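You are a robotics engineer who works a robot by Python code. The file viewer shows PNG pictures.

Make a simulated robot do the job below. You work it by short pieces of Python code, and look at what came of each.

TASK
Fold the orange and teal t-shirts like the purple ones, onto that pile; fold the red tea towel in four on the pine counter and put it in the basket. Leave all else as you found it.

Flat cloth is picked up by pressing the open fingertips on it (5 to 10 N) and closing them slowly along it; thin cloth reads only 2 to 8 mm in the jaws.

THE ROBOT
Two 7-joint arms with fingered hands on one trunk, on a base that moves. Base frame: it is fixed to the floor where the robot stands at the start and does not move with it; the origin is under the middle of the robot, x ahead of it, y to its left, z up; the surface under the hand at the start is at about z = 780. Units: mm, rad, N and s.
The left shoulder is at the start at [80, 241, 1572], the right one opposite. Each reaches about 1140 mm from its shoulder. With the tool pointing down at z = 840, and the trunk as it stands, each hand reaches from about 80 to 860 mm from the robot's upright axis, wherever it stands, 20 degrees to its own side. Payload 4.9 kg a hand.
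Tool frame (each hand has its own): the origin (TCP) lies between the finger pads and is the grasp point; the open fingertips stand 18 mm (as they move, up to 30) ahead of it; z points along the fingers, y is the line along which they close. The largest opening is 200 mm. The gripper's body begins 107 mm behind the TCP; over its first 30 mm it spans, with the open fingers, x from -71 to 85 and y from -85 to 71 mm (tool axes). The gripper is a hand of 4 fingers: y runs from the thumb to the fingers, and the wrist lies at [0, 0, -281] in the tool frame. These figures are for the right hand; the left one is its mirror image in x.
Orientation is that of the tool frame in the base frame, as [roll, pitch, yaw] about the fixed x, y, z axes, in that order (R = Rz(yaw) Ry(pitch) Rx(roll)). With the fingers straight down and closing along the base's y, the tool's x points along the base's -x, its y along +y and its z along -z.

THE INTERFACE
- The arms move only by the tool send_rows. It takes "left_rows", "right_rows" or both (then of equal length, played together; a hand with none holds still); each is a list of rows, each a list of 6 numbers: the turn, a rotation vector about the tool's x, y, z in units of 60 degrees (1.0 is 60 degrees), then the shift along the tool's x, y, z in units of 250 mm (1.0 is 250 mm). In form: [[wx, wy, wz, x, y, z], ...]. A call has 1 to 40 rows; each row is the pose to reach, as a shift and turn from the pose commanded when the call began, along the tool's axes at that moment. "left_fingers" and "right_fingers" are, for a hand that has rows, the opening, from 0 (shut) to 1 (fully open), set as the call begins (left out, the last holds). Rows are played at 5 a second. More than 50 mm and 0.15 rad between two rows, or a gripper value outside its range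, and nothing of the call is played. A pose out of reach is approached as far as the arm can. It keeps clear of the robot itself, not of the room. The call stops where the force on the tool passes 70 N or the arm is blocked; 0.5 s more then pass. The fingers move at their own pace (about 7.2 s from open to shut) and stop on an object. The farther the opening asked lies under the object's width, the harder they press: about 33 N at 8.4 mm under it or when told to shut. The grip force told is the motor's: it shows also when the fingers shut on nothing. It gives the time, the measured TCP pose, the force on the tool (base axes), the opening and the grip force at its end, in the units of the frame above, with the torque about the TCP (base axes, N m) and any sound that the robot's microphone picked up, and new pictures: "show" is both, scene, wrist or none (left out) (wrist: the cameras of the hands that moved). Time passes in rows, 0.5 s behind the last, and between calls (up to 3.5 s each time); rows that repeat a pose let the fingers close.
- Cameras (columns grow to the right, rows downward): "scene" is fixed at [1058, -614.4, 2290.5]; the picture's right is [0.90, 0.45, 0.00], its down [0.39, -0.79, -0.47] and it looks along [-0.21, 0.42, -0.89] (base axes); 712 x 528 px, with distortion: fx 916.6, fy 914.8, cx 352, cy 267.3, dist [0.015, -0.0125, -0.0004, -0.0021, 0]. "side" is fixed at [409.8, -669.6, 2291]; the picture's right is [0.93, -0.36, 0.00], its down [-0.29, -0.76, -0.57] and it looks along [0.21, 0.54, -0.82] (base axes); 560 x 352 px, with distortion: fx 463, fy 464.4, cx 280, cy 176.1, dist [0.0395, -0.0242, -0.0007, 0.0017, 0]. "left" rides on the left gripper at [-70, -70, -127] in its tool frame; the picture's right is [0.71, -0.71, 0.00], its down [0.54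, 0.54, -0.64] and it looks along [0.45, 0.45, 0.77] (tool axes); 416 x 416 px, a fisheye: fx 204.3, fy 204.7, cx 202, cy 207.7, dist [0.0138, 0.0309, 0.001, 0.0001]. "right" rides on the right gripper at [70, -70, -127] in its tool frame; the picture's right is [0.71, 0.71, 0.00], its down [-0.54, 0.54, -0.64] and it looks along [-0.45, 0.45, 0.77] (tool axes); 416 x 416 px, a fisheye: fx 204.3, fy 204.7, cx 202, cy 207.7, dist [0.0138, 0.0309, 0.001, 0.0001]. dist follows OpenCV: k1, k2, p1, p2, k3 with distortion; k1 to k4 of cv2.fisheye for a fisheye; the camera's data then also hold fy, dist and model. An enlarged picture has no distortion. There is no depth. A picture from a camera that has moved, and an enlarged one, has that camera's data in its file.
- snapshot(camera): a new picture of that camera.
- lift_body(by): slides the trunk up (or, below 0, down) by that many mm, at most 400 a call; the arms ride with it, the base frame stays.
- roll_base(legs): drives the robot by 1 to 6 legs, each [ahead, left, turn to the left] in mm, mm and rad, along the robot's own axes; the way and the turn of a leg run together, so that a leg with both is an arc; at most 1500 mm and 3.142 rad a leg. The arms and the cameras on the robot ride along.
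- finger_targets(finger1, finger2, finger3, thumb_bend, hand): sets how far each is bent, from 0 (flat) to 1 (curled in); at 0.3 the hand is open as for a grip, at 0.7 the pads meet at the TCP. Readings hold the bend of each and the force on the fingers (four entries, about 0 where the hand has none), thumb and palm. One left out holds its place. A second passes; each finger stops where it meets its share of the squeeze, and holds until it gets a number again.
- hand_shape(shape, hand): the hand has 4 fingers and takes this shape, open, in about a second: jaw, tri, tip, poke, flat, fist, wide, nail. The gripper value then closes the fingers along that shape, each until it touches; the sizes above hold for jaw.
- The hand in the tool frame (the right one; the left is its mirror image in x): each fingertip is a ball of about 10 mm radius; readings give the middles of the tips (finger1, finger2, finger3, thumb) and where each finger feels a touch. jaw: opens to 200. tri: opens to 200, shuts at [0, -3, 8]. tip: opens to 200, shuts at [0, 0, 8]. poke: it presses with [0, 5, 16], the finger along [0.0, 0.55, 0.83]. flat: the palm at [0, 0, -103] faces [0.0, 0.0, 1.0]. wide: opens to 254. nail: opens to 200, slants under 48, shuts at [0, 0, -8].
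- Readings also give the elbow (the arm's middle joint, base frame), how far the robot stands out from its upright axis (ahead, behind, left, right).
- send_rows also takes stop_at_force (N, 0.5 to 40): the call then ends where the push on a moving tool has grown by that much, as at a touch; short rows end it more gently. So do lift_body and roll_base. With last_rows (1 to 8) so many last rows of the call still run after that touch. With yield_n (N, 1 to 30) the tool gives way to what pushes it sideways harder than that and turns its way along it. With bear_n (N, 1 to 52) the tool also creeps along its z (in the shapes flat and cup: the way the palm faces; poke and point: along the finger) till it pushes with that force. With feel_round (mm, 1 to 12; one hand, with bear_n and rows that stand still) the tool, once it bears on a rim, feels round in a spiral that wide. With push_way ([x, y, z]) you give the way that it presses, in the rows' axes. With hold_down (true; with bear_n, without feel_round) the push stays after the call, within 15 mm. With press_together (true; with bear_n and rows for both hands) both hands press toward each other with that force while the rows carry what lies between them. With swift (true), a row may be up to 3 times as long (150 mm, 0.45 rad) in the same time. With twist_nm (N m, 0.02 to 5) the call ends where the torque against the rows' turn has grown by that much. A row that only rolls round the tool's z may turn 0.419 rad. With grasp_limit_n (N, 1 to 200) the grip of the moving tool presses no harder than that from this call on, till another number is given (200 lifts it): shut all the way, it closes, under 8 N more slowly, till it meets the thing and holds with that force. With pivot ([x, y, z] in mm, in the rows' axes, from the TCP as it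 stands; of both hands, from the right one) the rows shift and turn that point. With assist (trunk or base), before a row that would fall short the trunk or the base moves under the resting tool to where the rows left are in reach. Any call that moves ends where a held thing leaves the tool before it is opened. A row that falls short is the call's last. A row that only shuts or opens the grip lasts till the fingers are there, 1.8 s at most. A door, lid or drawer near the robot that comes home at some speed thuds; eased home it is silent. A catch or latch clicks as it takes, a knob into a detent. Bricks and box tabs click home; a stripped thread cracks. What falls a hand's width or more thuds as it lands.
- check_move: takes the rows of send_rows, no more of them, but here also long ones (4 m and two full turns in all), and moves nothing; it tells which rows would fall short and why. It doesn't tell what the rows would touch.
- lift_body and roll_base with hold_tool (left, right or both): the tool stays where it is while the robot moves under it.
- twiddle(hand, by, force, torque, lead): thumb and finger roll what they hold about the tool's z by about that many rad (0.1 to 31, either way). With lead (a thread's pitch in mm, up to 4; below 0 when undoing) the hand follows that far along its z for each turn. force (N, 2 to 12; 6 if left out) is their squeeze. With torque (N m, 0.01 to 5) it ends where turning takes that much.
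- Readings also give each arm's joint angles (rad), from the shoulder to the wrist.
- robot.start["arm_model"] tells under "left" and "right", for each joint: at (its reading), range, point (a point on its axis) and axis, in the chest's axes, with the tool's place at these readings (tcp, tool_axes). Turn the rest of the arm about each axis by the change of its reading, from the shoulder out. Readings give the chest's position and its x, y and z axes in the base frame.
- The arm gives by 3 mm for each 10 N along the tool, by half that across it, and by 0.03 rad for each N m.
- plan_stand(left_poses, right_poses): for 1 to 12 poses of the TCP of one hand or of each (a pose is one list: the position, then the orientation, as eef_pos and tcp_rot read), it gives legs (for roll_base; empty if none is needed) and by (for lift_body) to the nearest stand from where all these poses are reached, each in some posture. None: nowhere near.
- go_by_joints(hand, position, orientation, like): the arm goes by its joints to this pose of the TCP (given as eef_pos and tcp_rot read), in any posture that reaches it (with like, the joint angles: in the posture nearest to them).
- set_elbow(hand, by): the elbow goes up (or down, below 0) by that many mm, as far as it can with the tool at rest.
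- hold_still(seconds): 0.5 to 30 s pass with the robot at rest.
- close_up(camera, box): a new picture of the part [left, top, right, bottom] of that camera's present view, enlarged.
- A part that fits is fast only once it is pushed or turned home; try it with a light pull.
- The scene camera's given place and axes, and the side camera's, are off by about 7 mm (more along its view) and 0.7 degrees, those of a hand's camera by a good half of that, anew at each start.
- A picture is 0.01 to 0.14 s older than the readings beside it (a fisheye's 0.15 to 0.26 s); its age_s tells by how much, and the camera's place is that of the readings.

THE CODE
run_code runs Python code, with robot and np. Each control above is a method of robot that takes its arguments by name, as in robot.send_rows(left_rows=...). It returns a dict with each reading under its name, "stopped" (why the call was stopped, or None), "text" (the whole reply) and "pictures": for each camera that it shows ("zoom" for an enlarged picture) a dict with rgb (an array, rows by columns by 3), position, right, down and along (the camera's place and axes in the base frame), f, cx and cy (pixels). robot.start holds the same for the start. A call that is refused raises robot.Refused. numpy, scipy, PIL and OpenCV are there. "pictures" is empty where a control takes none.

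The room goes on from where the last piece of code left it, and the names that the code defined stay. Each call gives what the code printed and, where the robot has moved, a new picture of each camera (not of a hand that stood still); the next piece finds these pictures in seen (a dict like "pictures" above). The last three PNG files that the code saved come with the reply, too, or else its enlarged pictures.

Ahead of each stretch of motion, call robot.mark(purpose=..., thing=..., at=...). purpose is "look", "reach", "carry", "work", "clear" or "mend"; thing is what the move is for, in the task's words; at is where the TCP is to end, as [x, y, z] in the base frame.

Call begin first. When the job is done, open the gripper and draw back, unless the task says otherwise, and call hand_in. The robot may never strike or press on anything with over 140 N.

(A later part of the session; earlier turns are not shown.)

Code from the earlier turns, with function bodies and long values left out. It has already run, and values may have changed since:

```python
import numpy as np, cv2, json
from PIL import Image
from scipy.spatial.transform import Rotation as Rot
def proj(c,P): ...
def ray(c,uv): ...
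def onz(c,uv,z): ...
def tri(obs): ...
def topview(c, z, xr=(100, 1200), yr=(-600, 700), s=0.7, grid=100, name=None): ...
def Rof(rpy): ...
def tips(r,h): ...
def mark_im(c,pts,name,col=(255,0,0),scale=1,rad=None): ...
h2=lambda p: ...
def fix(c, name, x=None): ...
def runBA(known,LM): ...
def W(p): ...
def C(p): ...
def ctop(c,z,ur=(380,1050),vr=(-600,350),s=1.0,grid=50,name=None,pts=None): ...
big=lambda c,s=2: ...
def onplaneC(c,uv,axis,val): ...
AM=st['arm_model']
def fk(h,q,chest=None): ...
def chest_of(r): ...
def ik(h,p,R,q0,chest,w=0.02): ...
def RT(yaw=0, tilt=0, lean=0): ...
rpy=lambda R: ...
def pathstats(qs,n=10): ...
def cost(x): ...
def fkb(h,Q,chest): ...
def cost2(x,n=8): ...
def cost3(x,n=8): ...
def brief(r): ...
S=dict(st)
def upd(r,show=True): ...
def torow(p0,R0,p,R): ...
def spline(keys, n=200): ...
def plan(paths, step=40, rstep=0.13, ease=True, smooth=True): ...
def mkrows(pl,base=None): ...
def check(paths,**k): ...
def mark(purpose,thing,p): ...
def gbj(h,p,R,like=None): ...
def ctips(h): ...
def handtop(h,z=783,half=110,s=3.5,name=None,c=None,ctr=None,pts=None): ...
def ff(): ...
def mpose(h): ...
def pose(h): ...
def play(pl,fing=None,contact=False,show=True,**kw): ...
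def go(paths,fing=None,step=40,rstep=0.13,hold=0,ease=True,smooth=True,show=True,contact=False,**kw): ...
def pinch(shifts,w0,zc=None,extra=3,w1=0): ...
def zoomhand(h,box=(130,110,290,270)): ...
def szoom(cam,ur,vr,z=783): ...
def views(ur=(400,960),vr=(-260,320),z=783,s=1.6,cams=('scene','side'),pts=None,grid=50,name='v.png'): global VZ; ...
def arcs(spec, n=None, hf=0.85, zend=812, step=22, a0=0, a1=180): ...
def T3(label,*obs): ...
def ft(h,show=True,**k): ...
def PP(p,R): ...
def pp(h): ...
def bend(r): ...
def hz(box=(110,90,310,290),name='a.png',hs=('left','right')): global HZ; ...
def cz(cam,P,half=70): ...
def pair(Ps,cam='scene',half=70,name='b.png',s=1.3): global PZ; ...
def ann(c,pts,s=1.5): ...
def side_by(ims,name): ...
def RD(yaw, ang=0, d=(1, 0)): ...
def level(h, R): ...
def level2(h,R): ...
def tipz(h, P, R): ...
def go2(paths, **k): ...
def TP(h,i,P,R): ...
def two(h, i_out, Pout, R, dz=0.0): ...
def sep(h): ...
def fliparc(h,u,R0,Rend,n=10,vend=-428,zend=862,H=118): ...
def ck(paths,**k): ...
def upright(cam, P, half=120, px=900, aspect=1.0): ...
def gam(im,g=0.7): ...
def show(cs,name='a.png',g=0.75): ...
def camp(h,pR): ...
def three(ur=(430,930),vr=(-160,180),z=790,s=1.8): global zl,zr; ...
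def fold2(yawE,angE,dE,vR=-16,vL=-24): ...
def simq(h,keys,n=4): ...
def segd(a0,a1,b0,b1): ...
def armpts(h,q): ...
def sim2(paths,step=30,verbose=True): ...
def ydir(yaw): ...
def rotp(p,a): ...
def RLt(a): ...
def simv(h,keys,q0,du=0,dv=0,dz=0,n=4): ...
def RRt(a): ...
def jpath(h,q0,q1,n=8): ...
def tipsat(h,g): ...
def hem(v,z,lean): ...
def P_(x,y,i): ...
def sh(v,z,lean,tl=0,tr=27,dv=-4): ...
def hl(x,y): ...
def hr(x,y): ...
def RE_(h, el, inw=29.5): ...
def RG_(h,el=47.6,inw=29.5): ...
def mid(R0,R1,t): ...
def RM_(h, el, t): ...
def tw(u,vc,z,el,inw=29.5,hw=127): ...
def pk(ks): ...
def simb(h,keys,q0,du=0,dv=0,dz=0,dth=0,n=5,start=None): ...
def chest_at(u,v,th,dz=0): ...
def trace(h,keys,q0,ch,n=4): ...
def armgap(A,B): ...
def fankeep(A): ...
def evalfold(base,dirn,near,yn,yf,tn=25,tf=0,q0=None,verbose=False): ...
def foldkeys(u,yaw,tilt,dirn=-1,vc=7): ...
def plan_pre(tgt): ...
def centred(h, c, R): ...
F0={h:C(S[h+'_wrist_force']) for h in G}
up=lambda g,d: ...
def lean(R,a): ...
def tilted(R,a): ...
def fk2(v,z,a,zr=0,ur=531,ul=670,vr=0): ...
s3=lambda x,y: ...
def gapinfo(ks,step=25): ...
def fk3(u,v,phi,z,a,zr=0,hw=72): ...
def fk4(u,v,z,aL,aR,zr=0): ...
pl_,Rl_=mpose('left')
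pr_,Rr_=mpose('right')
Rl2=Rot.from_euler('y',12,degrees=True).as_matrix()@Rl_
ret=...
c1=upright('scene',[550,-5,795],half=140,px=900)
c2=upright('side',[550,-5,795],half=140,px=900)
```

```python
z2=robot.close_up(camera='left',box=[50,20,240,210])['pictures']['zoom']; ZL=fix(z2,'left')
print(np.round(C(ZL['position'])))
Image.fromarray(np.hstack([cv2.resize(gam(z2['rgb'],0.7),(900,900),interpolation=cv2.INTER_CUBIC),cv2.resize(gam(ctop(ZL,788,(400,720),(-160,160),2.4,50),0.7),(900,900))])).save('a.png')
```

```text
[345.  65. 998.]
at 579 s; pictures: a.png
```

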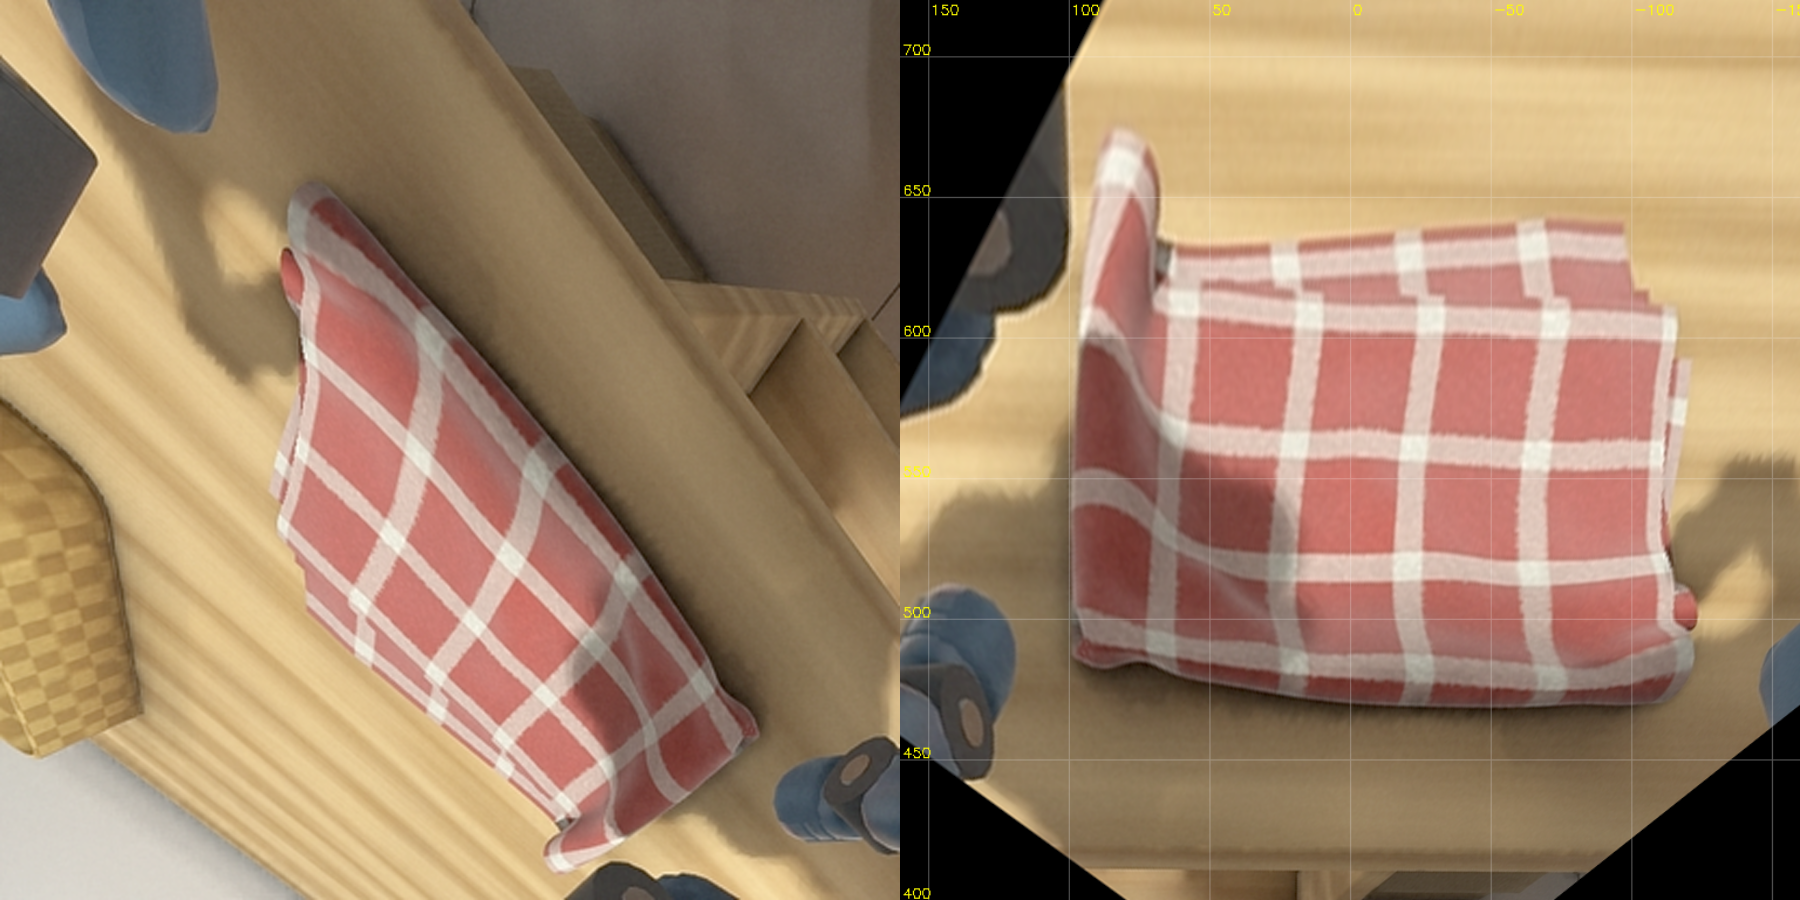

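```python
park=PP([420,330,930],RT(-115,4,-8))
a0=PP([500,-55,885],RT(55,15,0)); a1=PP([547,-18,850],RT(25,0,0)); a2=PP([547,-18,793],RT(25,0,0))
sl=[PP([530,-30,793],RT(70,0,0)),PP([505,-45,793],RT(105,0,0)),PP([485,-55,793],RT(115,0,0))]
lm=PP([430,230,915],mid(mpose('left')[1],park[1],.5))
print(ck({'right':[a0,a1],'left':[lm,park]}))
sim2({'right':[a0,a1,a2]+sl,'left':[lm,park,park,park,park,park]})
print(ck({'right':[a0,a1,a2]+sl,'left':[lm,park,park,park,park,park]}))
```

```text
11 rows: every row is in reach
0 [[285, 285], [278, 235]] {'right': ([2.3, -0.1, -1.6, -1.6], np.float64(0.0), [293, -510, 1109]), 'left': ([2.4, 0.4, -1.2, 1.3], np.float64(0.0), [233, 563, 1244])}
2 [[295, 295], [285, 256]] {'right': ([2.3, -0.0, -1.7, -1.5], np.float64(0.0), [272, -485, 1087]), 'left': ([2.4, 0.5, -1.1, 1.2], np.float64(0.0), [230, 585, 1286])}
4 [[315, 315], [302, 281]] {'right': ([2.2, 0.1, -1.8, -1.5], np.float64(0.0), [250, -448, 1063]), 'left': ([2.4, 0.6, -1.0, 1.2], np.float64(0.0), [226, 605, 1337])}
6 [[346, 346], [331, 314]] {'right': ([2.1, 0.1, -1.8, -1.5], np.float64(0.0), [227, -392, 1040]), 'left': ([2.4, 0.7, -0.9, 1.1], np.float64(0.0), [226, 619, 1394])}
8 [[385, 385], [366, 355]] {'right': ([2.0, 0.2, -1.9, -1.4], np.float64(0.0), [251, -343, 1038]), 'left': ([2.4, 0.8, -0.8, 0.9], np.float64(0.0), [230, 624, 1466])}
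10 [[421, 421], [397, 387]] {'right': ([1.8, 0.3, -1.9, -1.1], np.float64(0.0), [288, -330, 1049]), 'left': ([2.3, 1.0, -0.7, 0.7], np.float64(0.0), [251, 616, 1514])}
12 [[436, 436], [390, 388]] {'right': ([1.7, 0.3, -1.8, -1.1], np.float64(0.0), [272, -327, 1043]), 'left': ([2.3, 1.0, -0.7, 0.7], np.float64(0.0), [253, 616, 1516])}
14 [[437, 437], [391, 389]] {'right': ([1.7, 0.3, -1.7, -1.4], np.float64(0.0), [281, -340, 1047]), 'left': ([2.3, 1.0, -0.7, 0.7], np.float64(0.0), [253, 616, 1516])}
16 [[439, 439], [394, 392]] {'right': ([1.7, 0.4, -1.7, -1.6], np.float64(0.0), [288, -356, 1052]), 'left': ([2.3, 1.0, -0.7, 0.7], np.float64(0.0), [253, 616, 1516])}
18 [[442, 442], [396, 394]] {'right': ([1.7, 0.4, -1.7, -1.8], np.float64(0.0), [298, -375, 1059]), 'left': ([2.3, 1.0, -0.7, 0.7], np.float64(0.0), [253, 616, 1516])}
20 [[444, 444], [399, 397]] {'right': ([1.8, 0.5, -1.7, -2.0], np.float64(0.0), [311, -394, 1069]), 'left': ([2.3, 1.0, -0.7, 0.7], np.float64(0.0), [253, 616, 1516])}
22 [[447, 447], [402, 400]] {'right': ([1.8, 0.5, -1.7, -2.2], np.float64(0.0), [323, -411, 1080]), 'left': ([2.3, 1.0, -0.7, 0.7], np.float64(0.0), [253, 616, 1516])}
24 [[451, 451], [406, 404]] {'right': ([1.8, 0.6, -1.6, -2.3], np.float64(0.0), [330, -430, 1090]), 'left': ([2.3, 1.0, -0.7, 0.7], np.float64(0.0), [253, 616, 1516])}
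25 [[454, 454], [409, 408]] {'right': ([1.9, 0.6, -1.6, -2.3], np.float64(0.0), [332, -441, 1095]), 'left': ([2.3, 1.0, -0.7, 0.7], np.float64(0.0), [253, 616, 1516])}
26 rows: every row is in reach
at 579 s; pictures: scene, side
```

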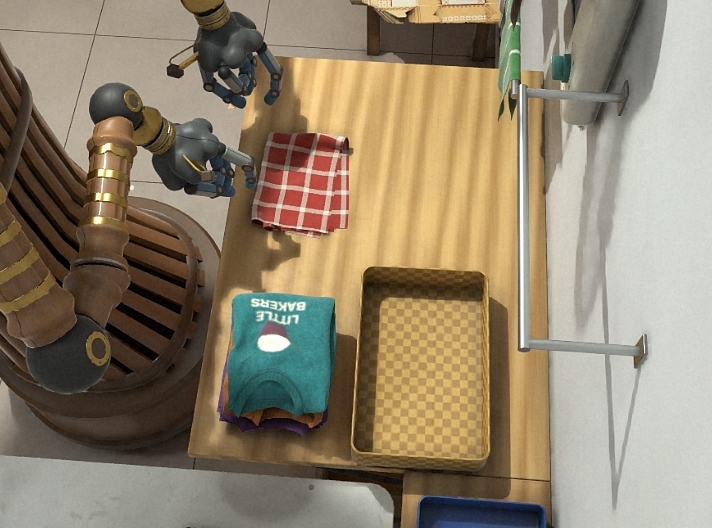

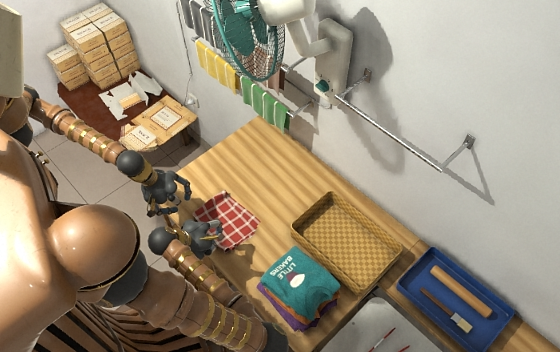

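```python
pl_,Rl_=mpose('left'); park=(np.array([455.,300,875]),Rl_); lm=(np.array([455.,215,882]),Rl_)
mark('reach','red tea towel: to slide its creased end over the edge',[547,-18,801])
ft('right',finger2=bend(52),thumb_bend=bend(54))
g=centred('right',[547,-18,793],RT(25,0,0))
r=go({'right':[a0,up(g,60),up(g,22)],'left':[lm,park,park]},step=35)
F0['right']=C(S['right_wrist_force']); print(S['right_fingertips'])
g=centred('right',[547,-18,793],RT(25,0,0))
r=go({'right':[g]},step=9,hold=2,contact=True)
h='right'; print(h,np.round(ctips(h)[[1,3]],1),np.round(C(S[h+'_wrist_force'])-F0[h],1),S[h+'_finger forces'],S[h+'_fingertips'])
```

```text
t 580.5 right [[-26.8, 0.2, -61.8], [-0.3, 50.2, 8.7], [16.8, 0.0, -32.2], [-0.3, -50.1, 6.1]] [1.0, 0.53, 0.88, 0.52] [0.1, 0.1, 0.1, 0.0, 0.1, 0.1] gf 0.1 w 73.8 F [0.8 0.5 2.7] z 884.7
12 rows
t=583.8 stopped=None
 left C=[455.4 299.8 874. ] F=[-0.6 -1.8  0.7] w=63.9 gf=0.1 q=[ 1.56  1.44 -2.49  2.27  0.53 -0.7   1.15] elb=[ 162.  626. 1375.]
 right C=[547.3 -18.5 822.5] F=[-0.2  0.6  2.9] w=78.1 gf=0.1 q=[ 0.47  0.24 -1.22  1.75  0.26 -1.82 -1.2 ] elb=[ 255. -314. 1037.]
[[-26.8, 0.2, -61.8], [0.3, 52.3, 8.2], [16.8, 0.0, -32.2], [0.2, -55.2, 8.1]]
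5 rows
t=585.1 stopped=None
 left C=[455.4 299.7 874.1] F=[-0.8 -1.7  0.6] w=63.9 gf=0.1 q=[ 1.56  1.44 -2.49  2.27  0.53 -0.7   1.15] elb=[ 162.  626. 1375.]
 right C=[546.3 -16.4 801.7] F=[0.2 0.7 3.5] w=78.1 gf=0.2 q=[ 0.45  0.24 -1.23  1.71  0.23 -1.78 -1.19] elb=[ 252. -311. 1036.]
right [[524.   30.9 793.4]
 [569.3 -66.6 793.7]] [0.4 0.1 0.6] [0.0, 0.0, 0.1, 0.0, 0.1, 0.1] [[-26.8, 0.2, -61.8], [0.3, 52.3, 8.2], [16.8, 0.0, -32.2], [0.2, -55.2, 8.1]]
at 585 s; pictures: scene, right, left, side
```

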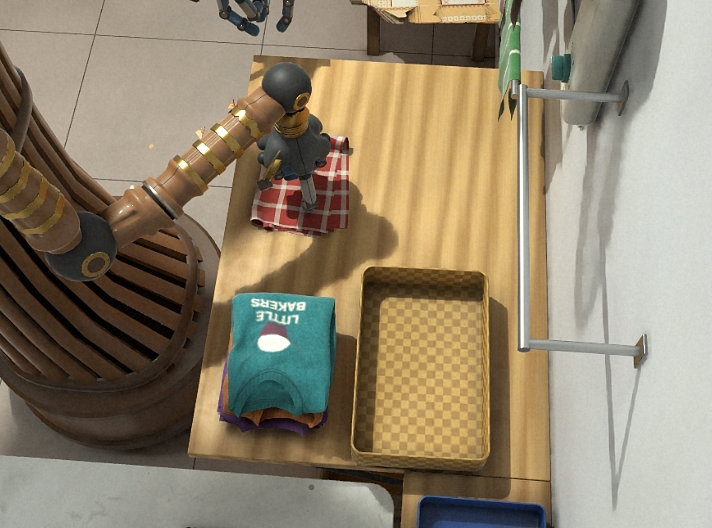

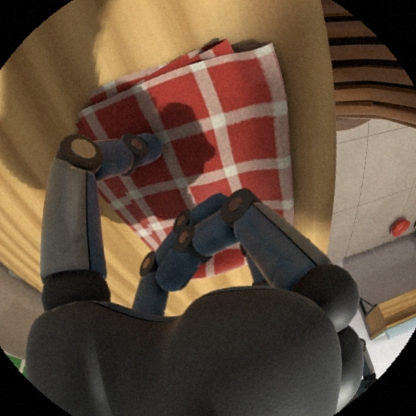

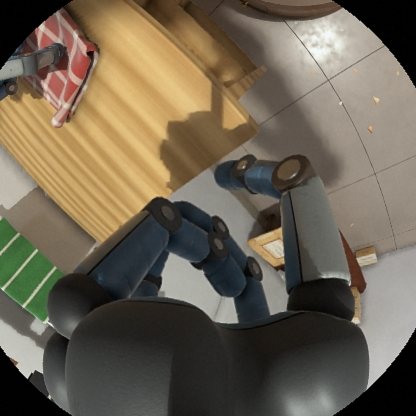

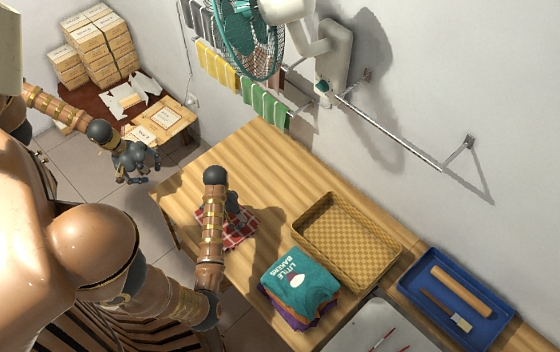

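```python
def ctr(u,v,z,yaw):
    Z=Rot.from_euler('z',yaw-25,degrees=True).as_matrix(); return (np.array([u,v,z])+Z@(g[0]-np.array([547,-18,793])),Z@g[1])
r=go({'right':[ctr(547,-18,791,25)]},hold=1,contact=True)
print(np.round(ctips(h)[[1,3]],1),np.round(C(S[h+'_wrist_force'])-F0[h],1),S[h+'_finger forces'])
mark('work','red tea towel: slide its creased end over the edge',[525,-35,799])
r=go2({'right':[ctr(542,-24,791,50),ctr(530,-34,791,80)]},step=14,rstep=0.09,contact=True)
print(np.round(ctips(h)[[1,3]],1),np.round(C(S[h+'_wrist_force'])-F0[h],1),S[h+'_finger forces'])
views(ur=(350,720),vr=(-220,180),z=788,s=2.4)
```

```text
2 rows
t=585.5 stopped=None
 left C=[455.4 299.7 874.2] F=[-0.7 -1.9  0.6] w=63.9 gf=0.1 q=[ 1.56  1.44 -2.49  2.27  0.53 -0.7   1.15] elb=[ 162.  626. 1375.]
 right C=[546.4 -16.4 801.2] F=[-1.6  1.2  8. ] w=78.1 gf=0.1 q=[ 0.45  0.24 -1.23  1.7   0.23 -1.78 -1.19] elb=[ 252. -311. 1036.]
[[524.2  30.9 792.9]
 [569.5 -66.6 793.2]] [-1.4  0.6  5.1] [0.1, 0.1, 0.0, 0.0, 0.0, 0.0]
11 rows
t=588.1 stopped=None
 left C=[455.4 299.6 874.1] F=[-0.6 -1.9  0.8] w=63.9 gf=0.1 q=[ 1.56  1.44 -2.49  2.27  0.53 -0.7   1.15] elb=[ 163.  627. 1374.]
 right C=[528.4 -33.7 801. ] F=[0.3 0.9 5.6] w=78.1 gf=0.1 q=[ 0.7   0.33 -1.57  1.77  0.34 -1.76 -2.04] elb=[ 266. -357. 1044.]
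[[479.  -23.  793.2]
 [582.7 -43.9 793. ]] [0.4 0.3 2.7] [0.0, 0.0, 0.1, 0.0, 0.1, 0.0]
at 588 s; pictures: scene, right, side, v.png
```

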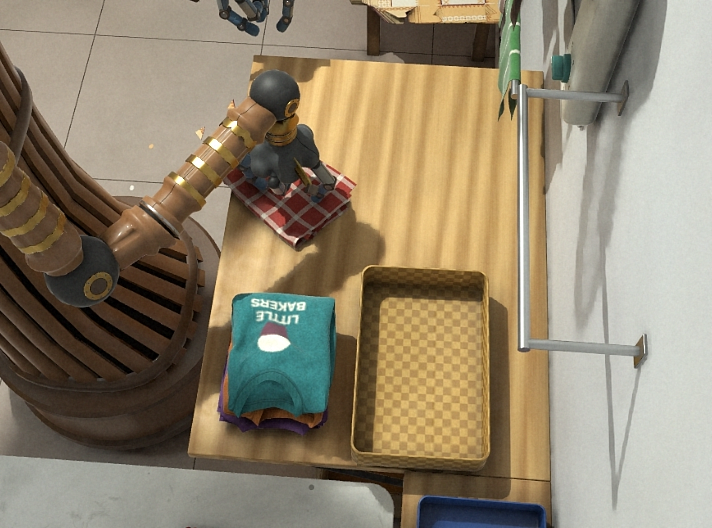

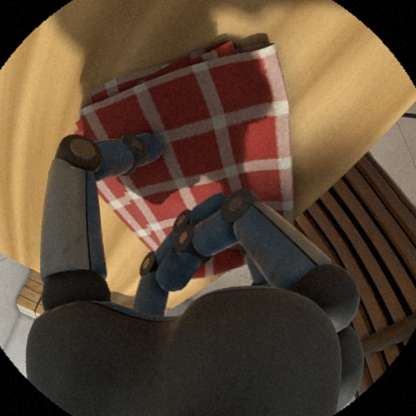

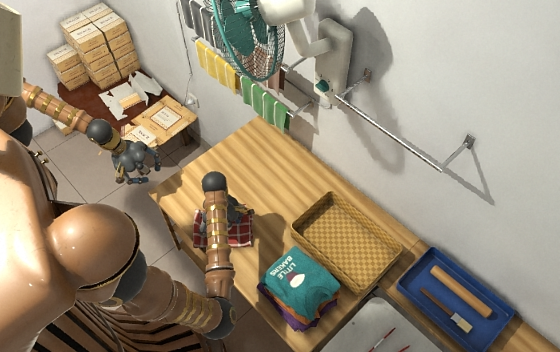

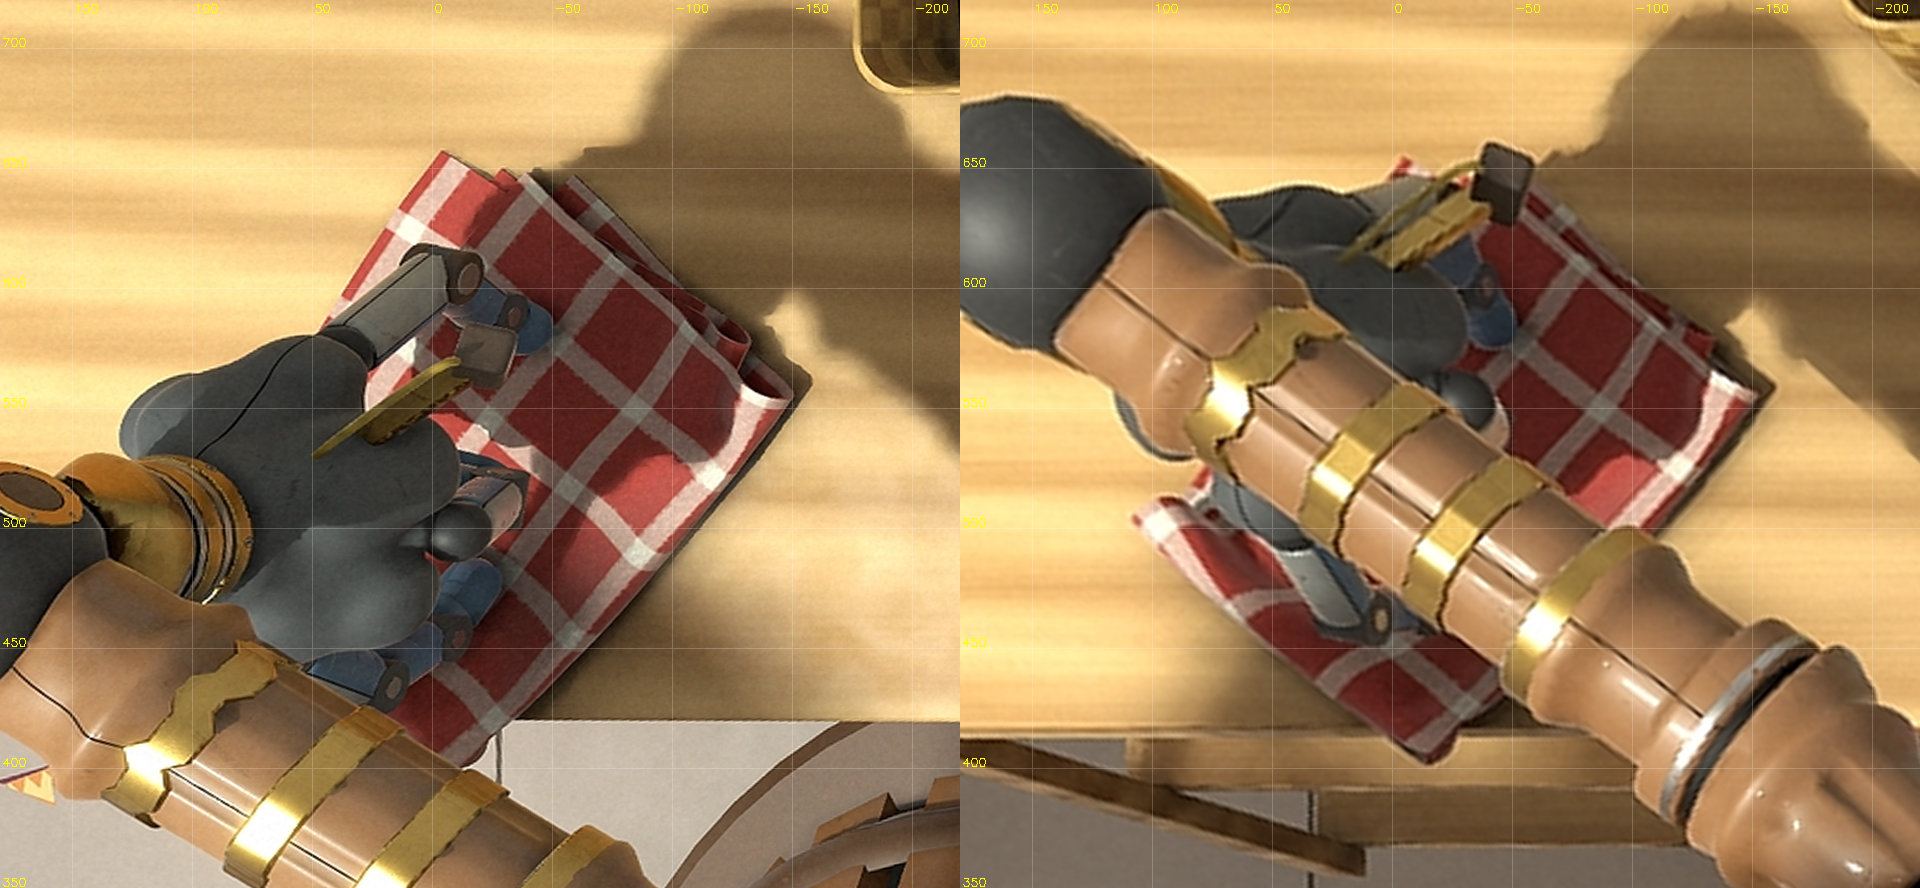

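```python
mark('work','red tea towel: slide its creased end over the edge',[485,-55,799])
r=go2({'right':[ctr(510,-46,791,104),ctr(485,-55,791,116)]},step=14,rstep=0.09,contact=True)
print(np.round(ctips(h)[[1,3]],1),np.round(C(S[h+'_wrist_force'])-F0[h],1),S[h+'_finger forces'])
views(ur=(320,690),vr=(-240,160),z=788,s=2.4)
z2=robot.close_up(camera='left',box=[0,0,160,160])['pictures']['zoom']; ZL=fix(z2,'left')
Image.fromarray(cv2.resize(gam(z2['rgb'],0.7),(900,900),interpolation=cv2.INTER_CUBIC)).save('a.png')
```

```text
7 rows
t=589.9 stopped=None
 left C=[455.2 299.6 874.1] F=[-0.6 -1.6  0.7] w=63.9 gf=0.0 q=[ 1.56  1.44 -2.49  2.27  0.53 -0.7   1.15] elb=[ 163.  627. 1375.]
 right C=[483.8 -56.  800.9] F=[3.4 1.3 6. ] w=78.4 gf=0.1 q=[ 0.88  0.5  -1.91  1.89  0.47 -1.69 -2.46] elb=[ 288. -425. 1068.]
[[438.5 -76.6 793.3]
 [533.5 -31.9 793. ]] [3.5 0.7 3.1] [0.0, 0.1, 0.1, 0.0, 0.0, 0.0]
at 590 s; pictures: scene, right, side, v.png, a.png
```

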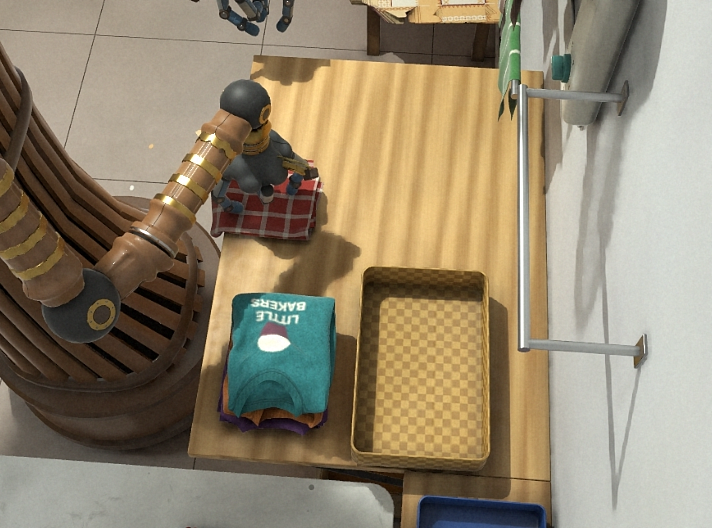

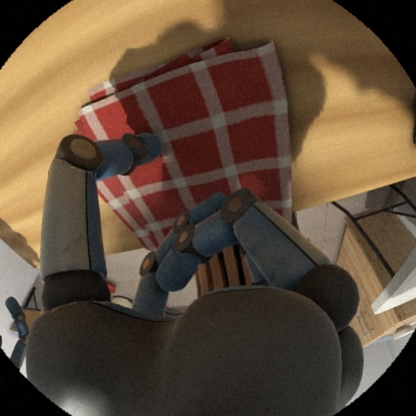

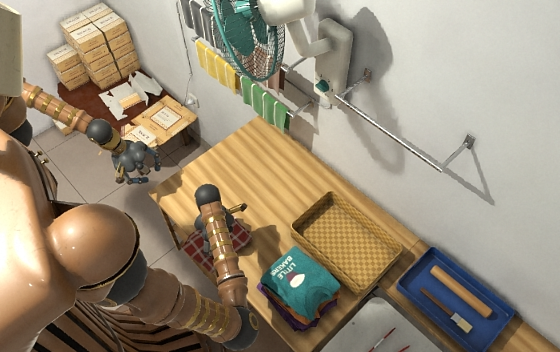

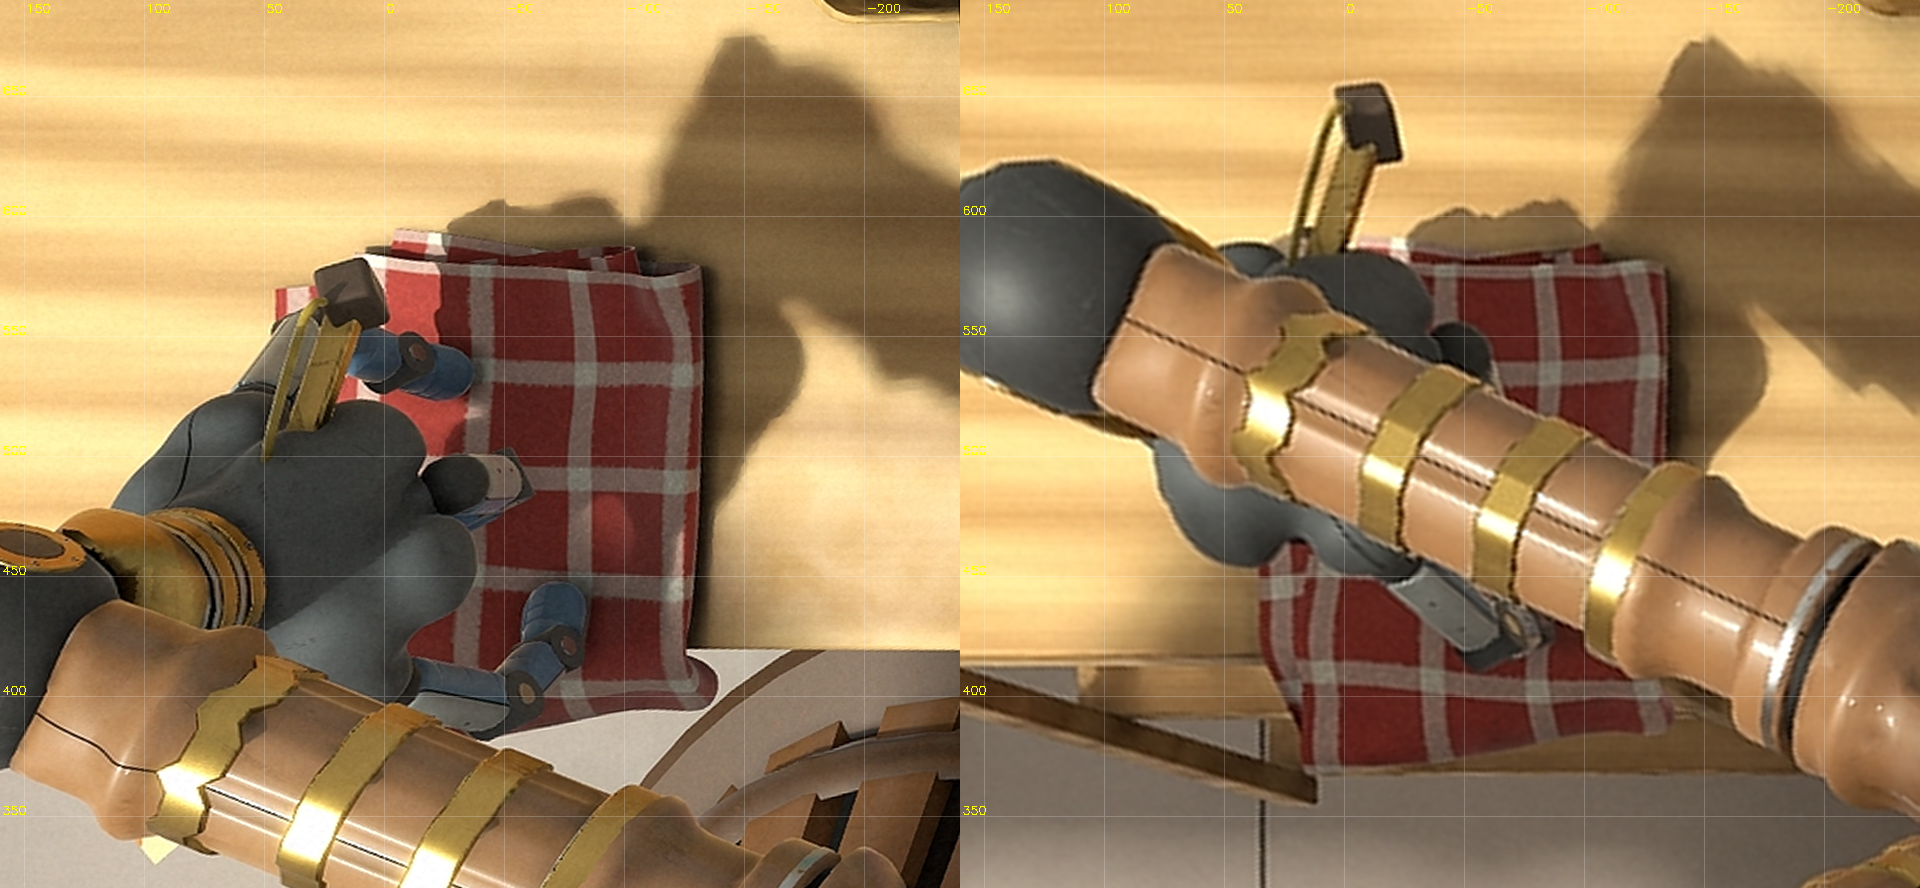

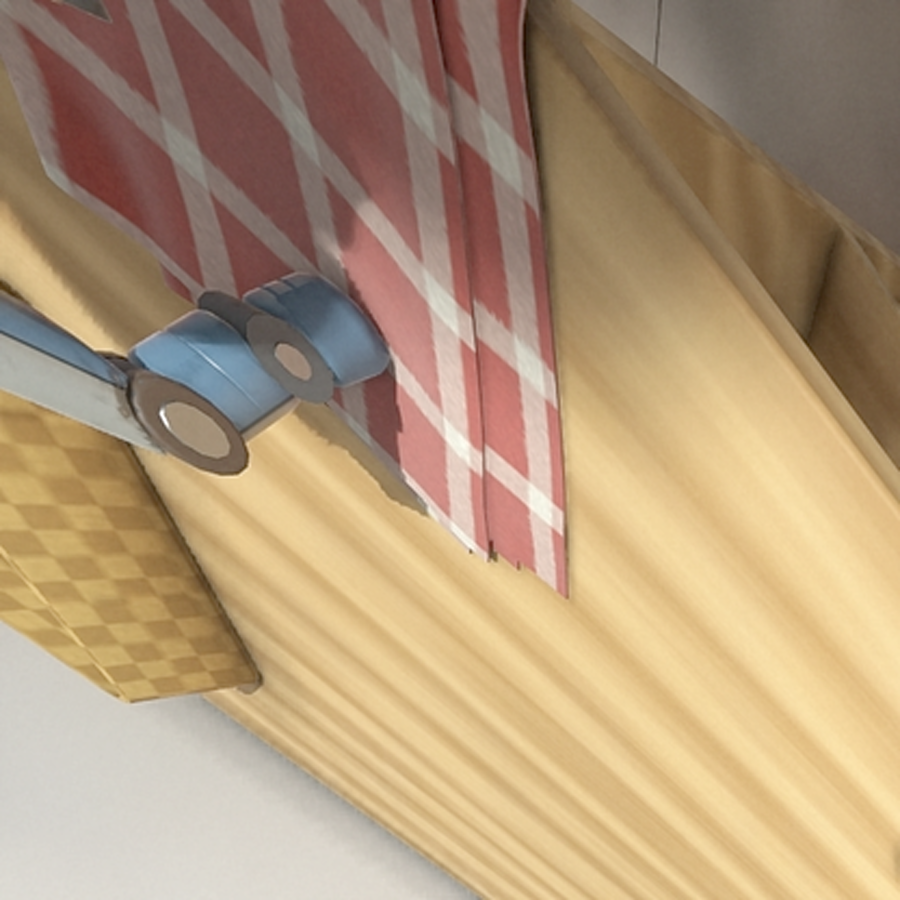

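```python
qR=np.array(S['right_joint angles'])
def RP(az,el):
    # right hand: fingers toward azimuth az (0=+u, 90=+v) at elevation el, finger2 on the lower side
    return Rot.from_euler('z',az,degrees=True).as_matrix()@RE_('right',el,0)
def showtr(h,keys,q,base):
    T=trace(h,keys,q,chest_at(*base))
    for k,seg in zip(keys,T): print(np.round(k[0]),np.round(seg[-1][0],2),round(max(s[1] for s in seg),2),'elb',np.round(seg[-1][2][3]),'wr',np.round(seg[-1][2][5]))
    return T[-1][-1][0]
q=showtr('right',[ctr(485,-55,850,110)],qR,(47,-50,0,0))
keys=[PP([300,-55,820],RP(10,-50)),PP([335,-55,765],RP(0,-12)),PP([398,-55,778],RP(0,-12)),PP([420,-55,860],RP(0,-20)),PP([500,-70,960],RP(15,-35)),PP([570,-70,1020],RP(35,-45))]
q=showtr('right',keys,q,(-160,-50,0,0))
keys=[PP([795,-185,1020],RP(75,-45)),PP([795,-195,1010],RP(90,-45)),PP([795,-300,960],RP(90,-50)),PP([795,-400,870],RP(90,-60)),PP([795,-440,815],RP(90,-65))]
q=showtr('right',keys,q,(65,-150,0,0))
```

```text
[484. -55. 858.] [ 0.85  0.48 -1.8   1.98  0.49 -1.84 -2.38] 0.0 elb [ 286. -413. 1066.] wr [ 484.  -55. 1139.]
[295. -56. 826.] [ 1.12  0.63 -2.46  2.06 -0.29 -1.36 -1.8 ] 0.0 elb [  44. -493. 1087.] wr [ 117.  -87. 1041.]
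[327. -55. 767.] [ 0.81  0.47 -2.52  1.46 -1.06 -1.51 -1.08] 0.0 elb [  55. -401. 1054.] wr [ 53. -55. 825.]
[390. -55. 780.] [ 0.78  0.5  -2.38  1.44 -1.04 -1.4  -1.12] 0.0 elb [  71. -403. 1060.] wr [116. -55. 838.]
[412. -55. 863.] [ 0.85  0.61 -2.33  1.78 -0.8  -1.41 -1.39] 0.0 elb [  95. -447. 1085.] wr [149. -55. 959.]
[494. -72. 965.] [ 0.83  0.96 -2.09  2.05 -0.15 -1.18 -1.73] 0.0 elb [ 183. -530. 1195.] wr [ 272. -131. 1126.]
[ 565.  -73. 1026.] [ 0.73  1.38 -2.    1.95  0.48 -0.75 -2.02] 0.0 elb [ 267. -553. 1365.] wr [ 403. -187. 1224.]
[ 794. -190. 1026.] [ 0.46  1.81 -2.49  1.64  0.58  0.29 -2.15] 0.0 elb [ 549. -566. 1542.] wr [ 742. -382. 1224.]
[ 795. -201. 1016.] [ 0.4   1.77 -2.56  1.45  0.35  0.59 -2.09] 0.0 elb [ 561. -543. 1525.] wr [ 795. -399. 1214.]
[ 795. -305.  966.] [ 0.52  1.7  -2.56  1.37  0.11  0.64 -2.02] 0.0 elb [ 542. -594. 1492.] wr [ 795. -486. 1181.]
[ 795. -404.  877.] [ 0.58  1.56 -2.56  1.21 -0.22  0.65 -1.87] 0.0 elb [ 529. -616. 1430.] wr [ 795. -544. 1120.]
[ 795. -443.  822.] [ 0.58  1.47 -2.56  1.08 -0.36  0.66 -1.82] 0.0 elb [ 524. -613. 1387.] wr [ 795. -562. 1077.]
at 590 s; pictures: none, as the robot has not moved
```

```python
def RQ(az,el,inw): return Rot.from_euler('z',az,degrees=True).as_matrix()@RE_('right',el,inw)
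def score(T):
    F=[s for seg in T for s in seg]; rg=np.array(AM['right']['range'])
    return 'err %.2f mar %.2f q6 %.2f..%.2f fan %d maxz %d'%(max(s[1] for s in F),min(np.min(np.r_[s[0]-rg[:,0],rg[:,1]-s[0]]) for s in F),min(s[0][5] for s in F),max(s[0][5] for s in F),min(fankeep(s[2]) for s in F),max(s[2][3][2] for s in F))
q00=trace('right',[ctr(485,-55,850,110)],qR,chest_at(47,-50,0,0))[-1][-1][0]
for inw in(0,-20):
    keys=[PP([300,-55,820],RQ(10,-50,inw/2)),PP([335,-55,765],RQ(0,-12,inw)),PP([398,-55,778],RQ(0,-12,inw)),PP([420,-55,860],RQ(0,-25,inw)),PP([490,-55,950],RQ(10,-50,inw)),PP([540,-55,1000],RQ(30,-70,inw))]
    T=trace('right',keys,q00,chest_at(-160,-50,0,0)); print(inw,'pick',score(T)); q=T[-1][-1][0]
    for base in[(65,-150,0,0),(70,-230,0,0),(70,-230,-20,0),(70,-200,15,0)]:
        keys=[PP([795,-185,1000],RQ(75,-75,inw)),PP([795,-195,990],RQ(90,-75,inw)),PP([795,-300,950],RQ(90,-72,inw)),PP([795,-400,870],RQ(90,-68,inw)),PP([795,-440,815],RQ(90,-65,inw))]
        print('   ',base,'toward -v',score(trace('right',keys,q,chest_at(*base))))
for inw in(0,20):
    keys=[PP([300,-55,820],RQ(10,-50,inw/2)),PP([335,-55,765],RQ(0,-12,inw)),PP([398,-55,778],RQ(0,-12,inw)),PP([420,-55,860],RQ(0,-25,inw)),PP([490,-55,950],RQ(-10,-50,inw)),PP([540,-55,1000],RQ(-30,-70,inw))]
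    T=trace('right',keys,q00,chest_at(-160,-50,0,0)); print(inw,'pick',score(T)); q=T[-1][-1][0]
    for base in[(65,-100,0,0),(65,-150,0,0),(70,-230,0,0),(70,-150,-20,0)]:
        keys=[PP([795,-400,1060],RQ(-60,-75,inw)),PP([795,-565,1000],RQ(-90,-75,inw)),PP([795,-450,950],RQ(-90,-72,inw)),PP([795,-350,870],RQ(-90,-68,inw)),PP([795,-315,815],RQ(-90,-65,inw))]
        print('   ',base,'toward +v',score(trace('right',keys,q,chest_at(*base))))
```

```text
0 pick err 0.00 mar 0.01 q6 -1.69..-1.33 fan 160 maxz 1260
    (65, -150, 0, 0) toward -v err 1.17 mar 0.01 q6 -1.32..-0.09 fan 49 maxz 1593
    (70, -230, 0, 0) toward -v err 0.99 mar 0.01 q6 -1.32..-0.11 fan 64 maxz 1585
    (70, -230, -20, 0) toward -v err 1.25 mar 0.01 q6 -1.32..-0.05 fan 73 maxz 1559
    (70, -200, 15, 0) toward -v err 0.96 mar 0.01 q6 -1.33..-0.16 fan 49 maxz 1605
-20 pick err 0.00 mar 0.16 q6 -1.83..-1.45 fan 201 maxz 1128
    (65, -150, 0, 0) toward -v err 0.19 mar 0.01 q6 -1.75..-0.00 fan 85 maxz 1534
    (70, -230, 0, 0) toward -v err 0.01 mar 0.01 q6 -1.75..-0.04 fan 103 maxz 1491
    (70, -230, -20, 0) toward -v err 0.26 mar 0.01 q6 -1.74..0.17 fan 53 maxz 1555
    (70, -200, 15, 0) toward -v err 0.00 mar 0.01 q6 -1.78..-0.08 fan 119 maxz 1472
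0 pick err 0.00 mar 0.01 q6 -1.91..-1.33 fan 160 maxz 1155
    (65, -100, 0, 0) toward +v err 0.00 mar 0.01 q6 -2.00..-1.73 fan 76 maxz 1202
    (65, -150, 0, 0) toward +v err 0.00 mar 0.01 q6 -2.00..-1.72 fan 76 maxz 1211
    (70, -230, 0, 0) toward +v err 0.00 mar 0.01 q6 -2.00..-1.70 fan 76 maxz 1224
    (70, -150, -20, 0) toward +v err 0.00 mar 0.07 q6 -1.94..-1.46 fan 76 maxz 1233
20 pick err 0.40 mar 0.01 q6 -1.65..-1.01 fan 201 maxz 1230
    (65, -100, 0, 0) toward +v err 0.00 mar 0.41 q6 -1.60..-1.44 fan 101 maxz 1250
    (65, -150, 0, 0) toward +v err 0.00 mar 0.36 q6 -1.65..-1.45 fan 107 maxz 1245
    (70, -230, 0, 0) toward +v err 0.00 mar 0.29 q6 -1.72..-1.46 fan 117 maxz 1237
    (70, -150, -20, 0) toward +v err 0.00 mar 0.47 q6 -1.54..-1.42 fan 125 maxz 1269
at 590 s; pictures: none, as the robot has not moved
```

```python
views(ur=(640,960),vr=(-660,-160),z=857,s=1.9,name='v.png')
views(ur=(640,960),vr=(-660,-160),z=786,s=1.9,name='a.png')
for inw,b0 in[(12,(-160,-50,0,0)),(12,(-190,-50,0,0)),(12,(-190,-90,0,0)),(8,(-180,-70,0,0)),(12,(-180,-90,-10,0))]:
    keys=[PP([290,-55,820],RQ(10,-50,inw/2)),PP([335,-68,765],RQ(0,-12,inw)),PP([398,-55,778],RQ(0,-12,inw)),PP([420,-55,860],RQ(0,-25,inw)),PP([490,-55,950],RQ(-10,-50,inw)),PP([540,-55,1000],RQ(-30,-70,inw))]
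    T=trace('right',keys,q00,chest_at(*b0)); print(inw,b0,'pick',score(T),np.round(T[1][-1][0],2)); q=T[-1][-1][0]
    for base in[(65,-130,-15,0)]:
        keys=[PP([795,-400,1060],RQ(-60,-75,inw)),PP([795,-565,1000],RQ(-90,-75,inw)),PP([795,-450,950],RQ(-90,-72,inw)),PP([795,-350,870],RQ(-90,-68,inw)),PP([795,-330,815],RQ(-90,-65,inw))]
        print('   ',base,'toward +v',score(trace('right',keys,q,chest_at(*base))))
```

```text
12 (-160, -50, 0, 0) pick err 0.29 mar 0.01 q6 -1.66..-1.21 fan 182 maxz 1208 [ 0.66  0.61 -2.56  1.47 -0.99 -1.47 -0.95]
    (65, -130, -15, 0) toward +v err 0.00 mar 0.33 q6 -1.68..-1.51 fan 101 maxz 1246
12 (-190, -50, 0, 0) pick err 0.12 mar 0.01 q6 -1.66..-1.08 fan 182 maxz 1229 [ 0.79  0.62 -2.56  1.48 -1.08 -1.34 -0.97]
    (65, -130, -15, 0) toward +v err 0.00 mar 0.35 q6 -1.66..-1.50 fan 102 maxz 1257
12 (-190, -90, 0, 0) pick err 0.00 mar 0.01 q6 -1.68..-1.04 fan 182 maxz 1162 [ 0.98  0.49 -2.54  1.46 -1.23 -1.19 -1.07]
    (65, -130, -15, 0) toward +v err 0.00 mar 0.21 q6 -1.80..-1.55 fan 97 maxz 1187
8 (-180, -70, 0, 0) pick err 0.00 mar 0.01 q6 -1.72..-1.20 fan 174 maxz 1179 [ 0.81  0.55 -2.54  1.48 -1.09 -1.38 -1.03]
    (65, -130, -15, 0) toward +v err 0.00 mar 0.19 q6 -1.82..-1.56 fan 90 maxz 1212
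12 (-180, -90, -10, 0) pick err 0.00 mar 0.07 q6 -1.67..-0.88 fan 182 maxz 1166 [ 0.9   0.42 -2.46  1.41 -1.31 -1.04 -1.1 ]
    (65, -130, -15, 0) toward +v err 0.00 mar 0.17 q6 -1.84..-1.55 fan 86 maxz 1169
at 590 s; pictures: v.png, a.png
```

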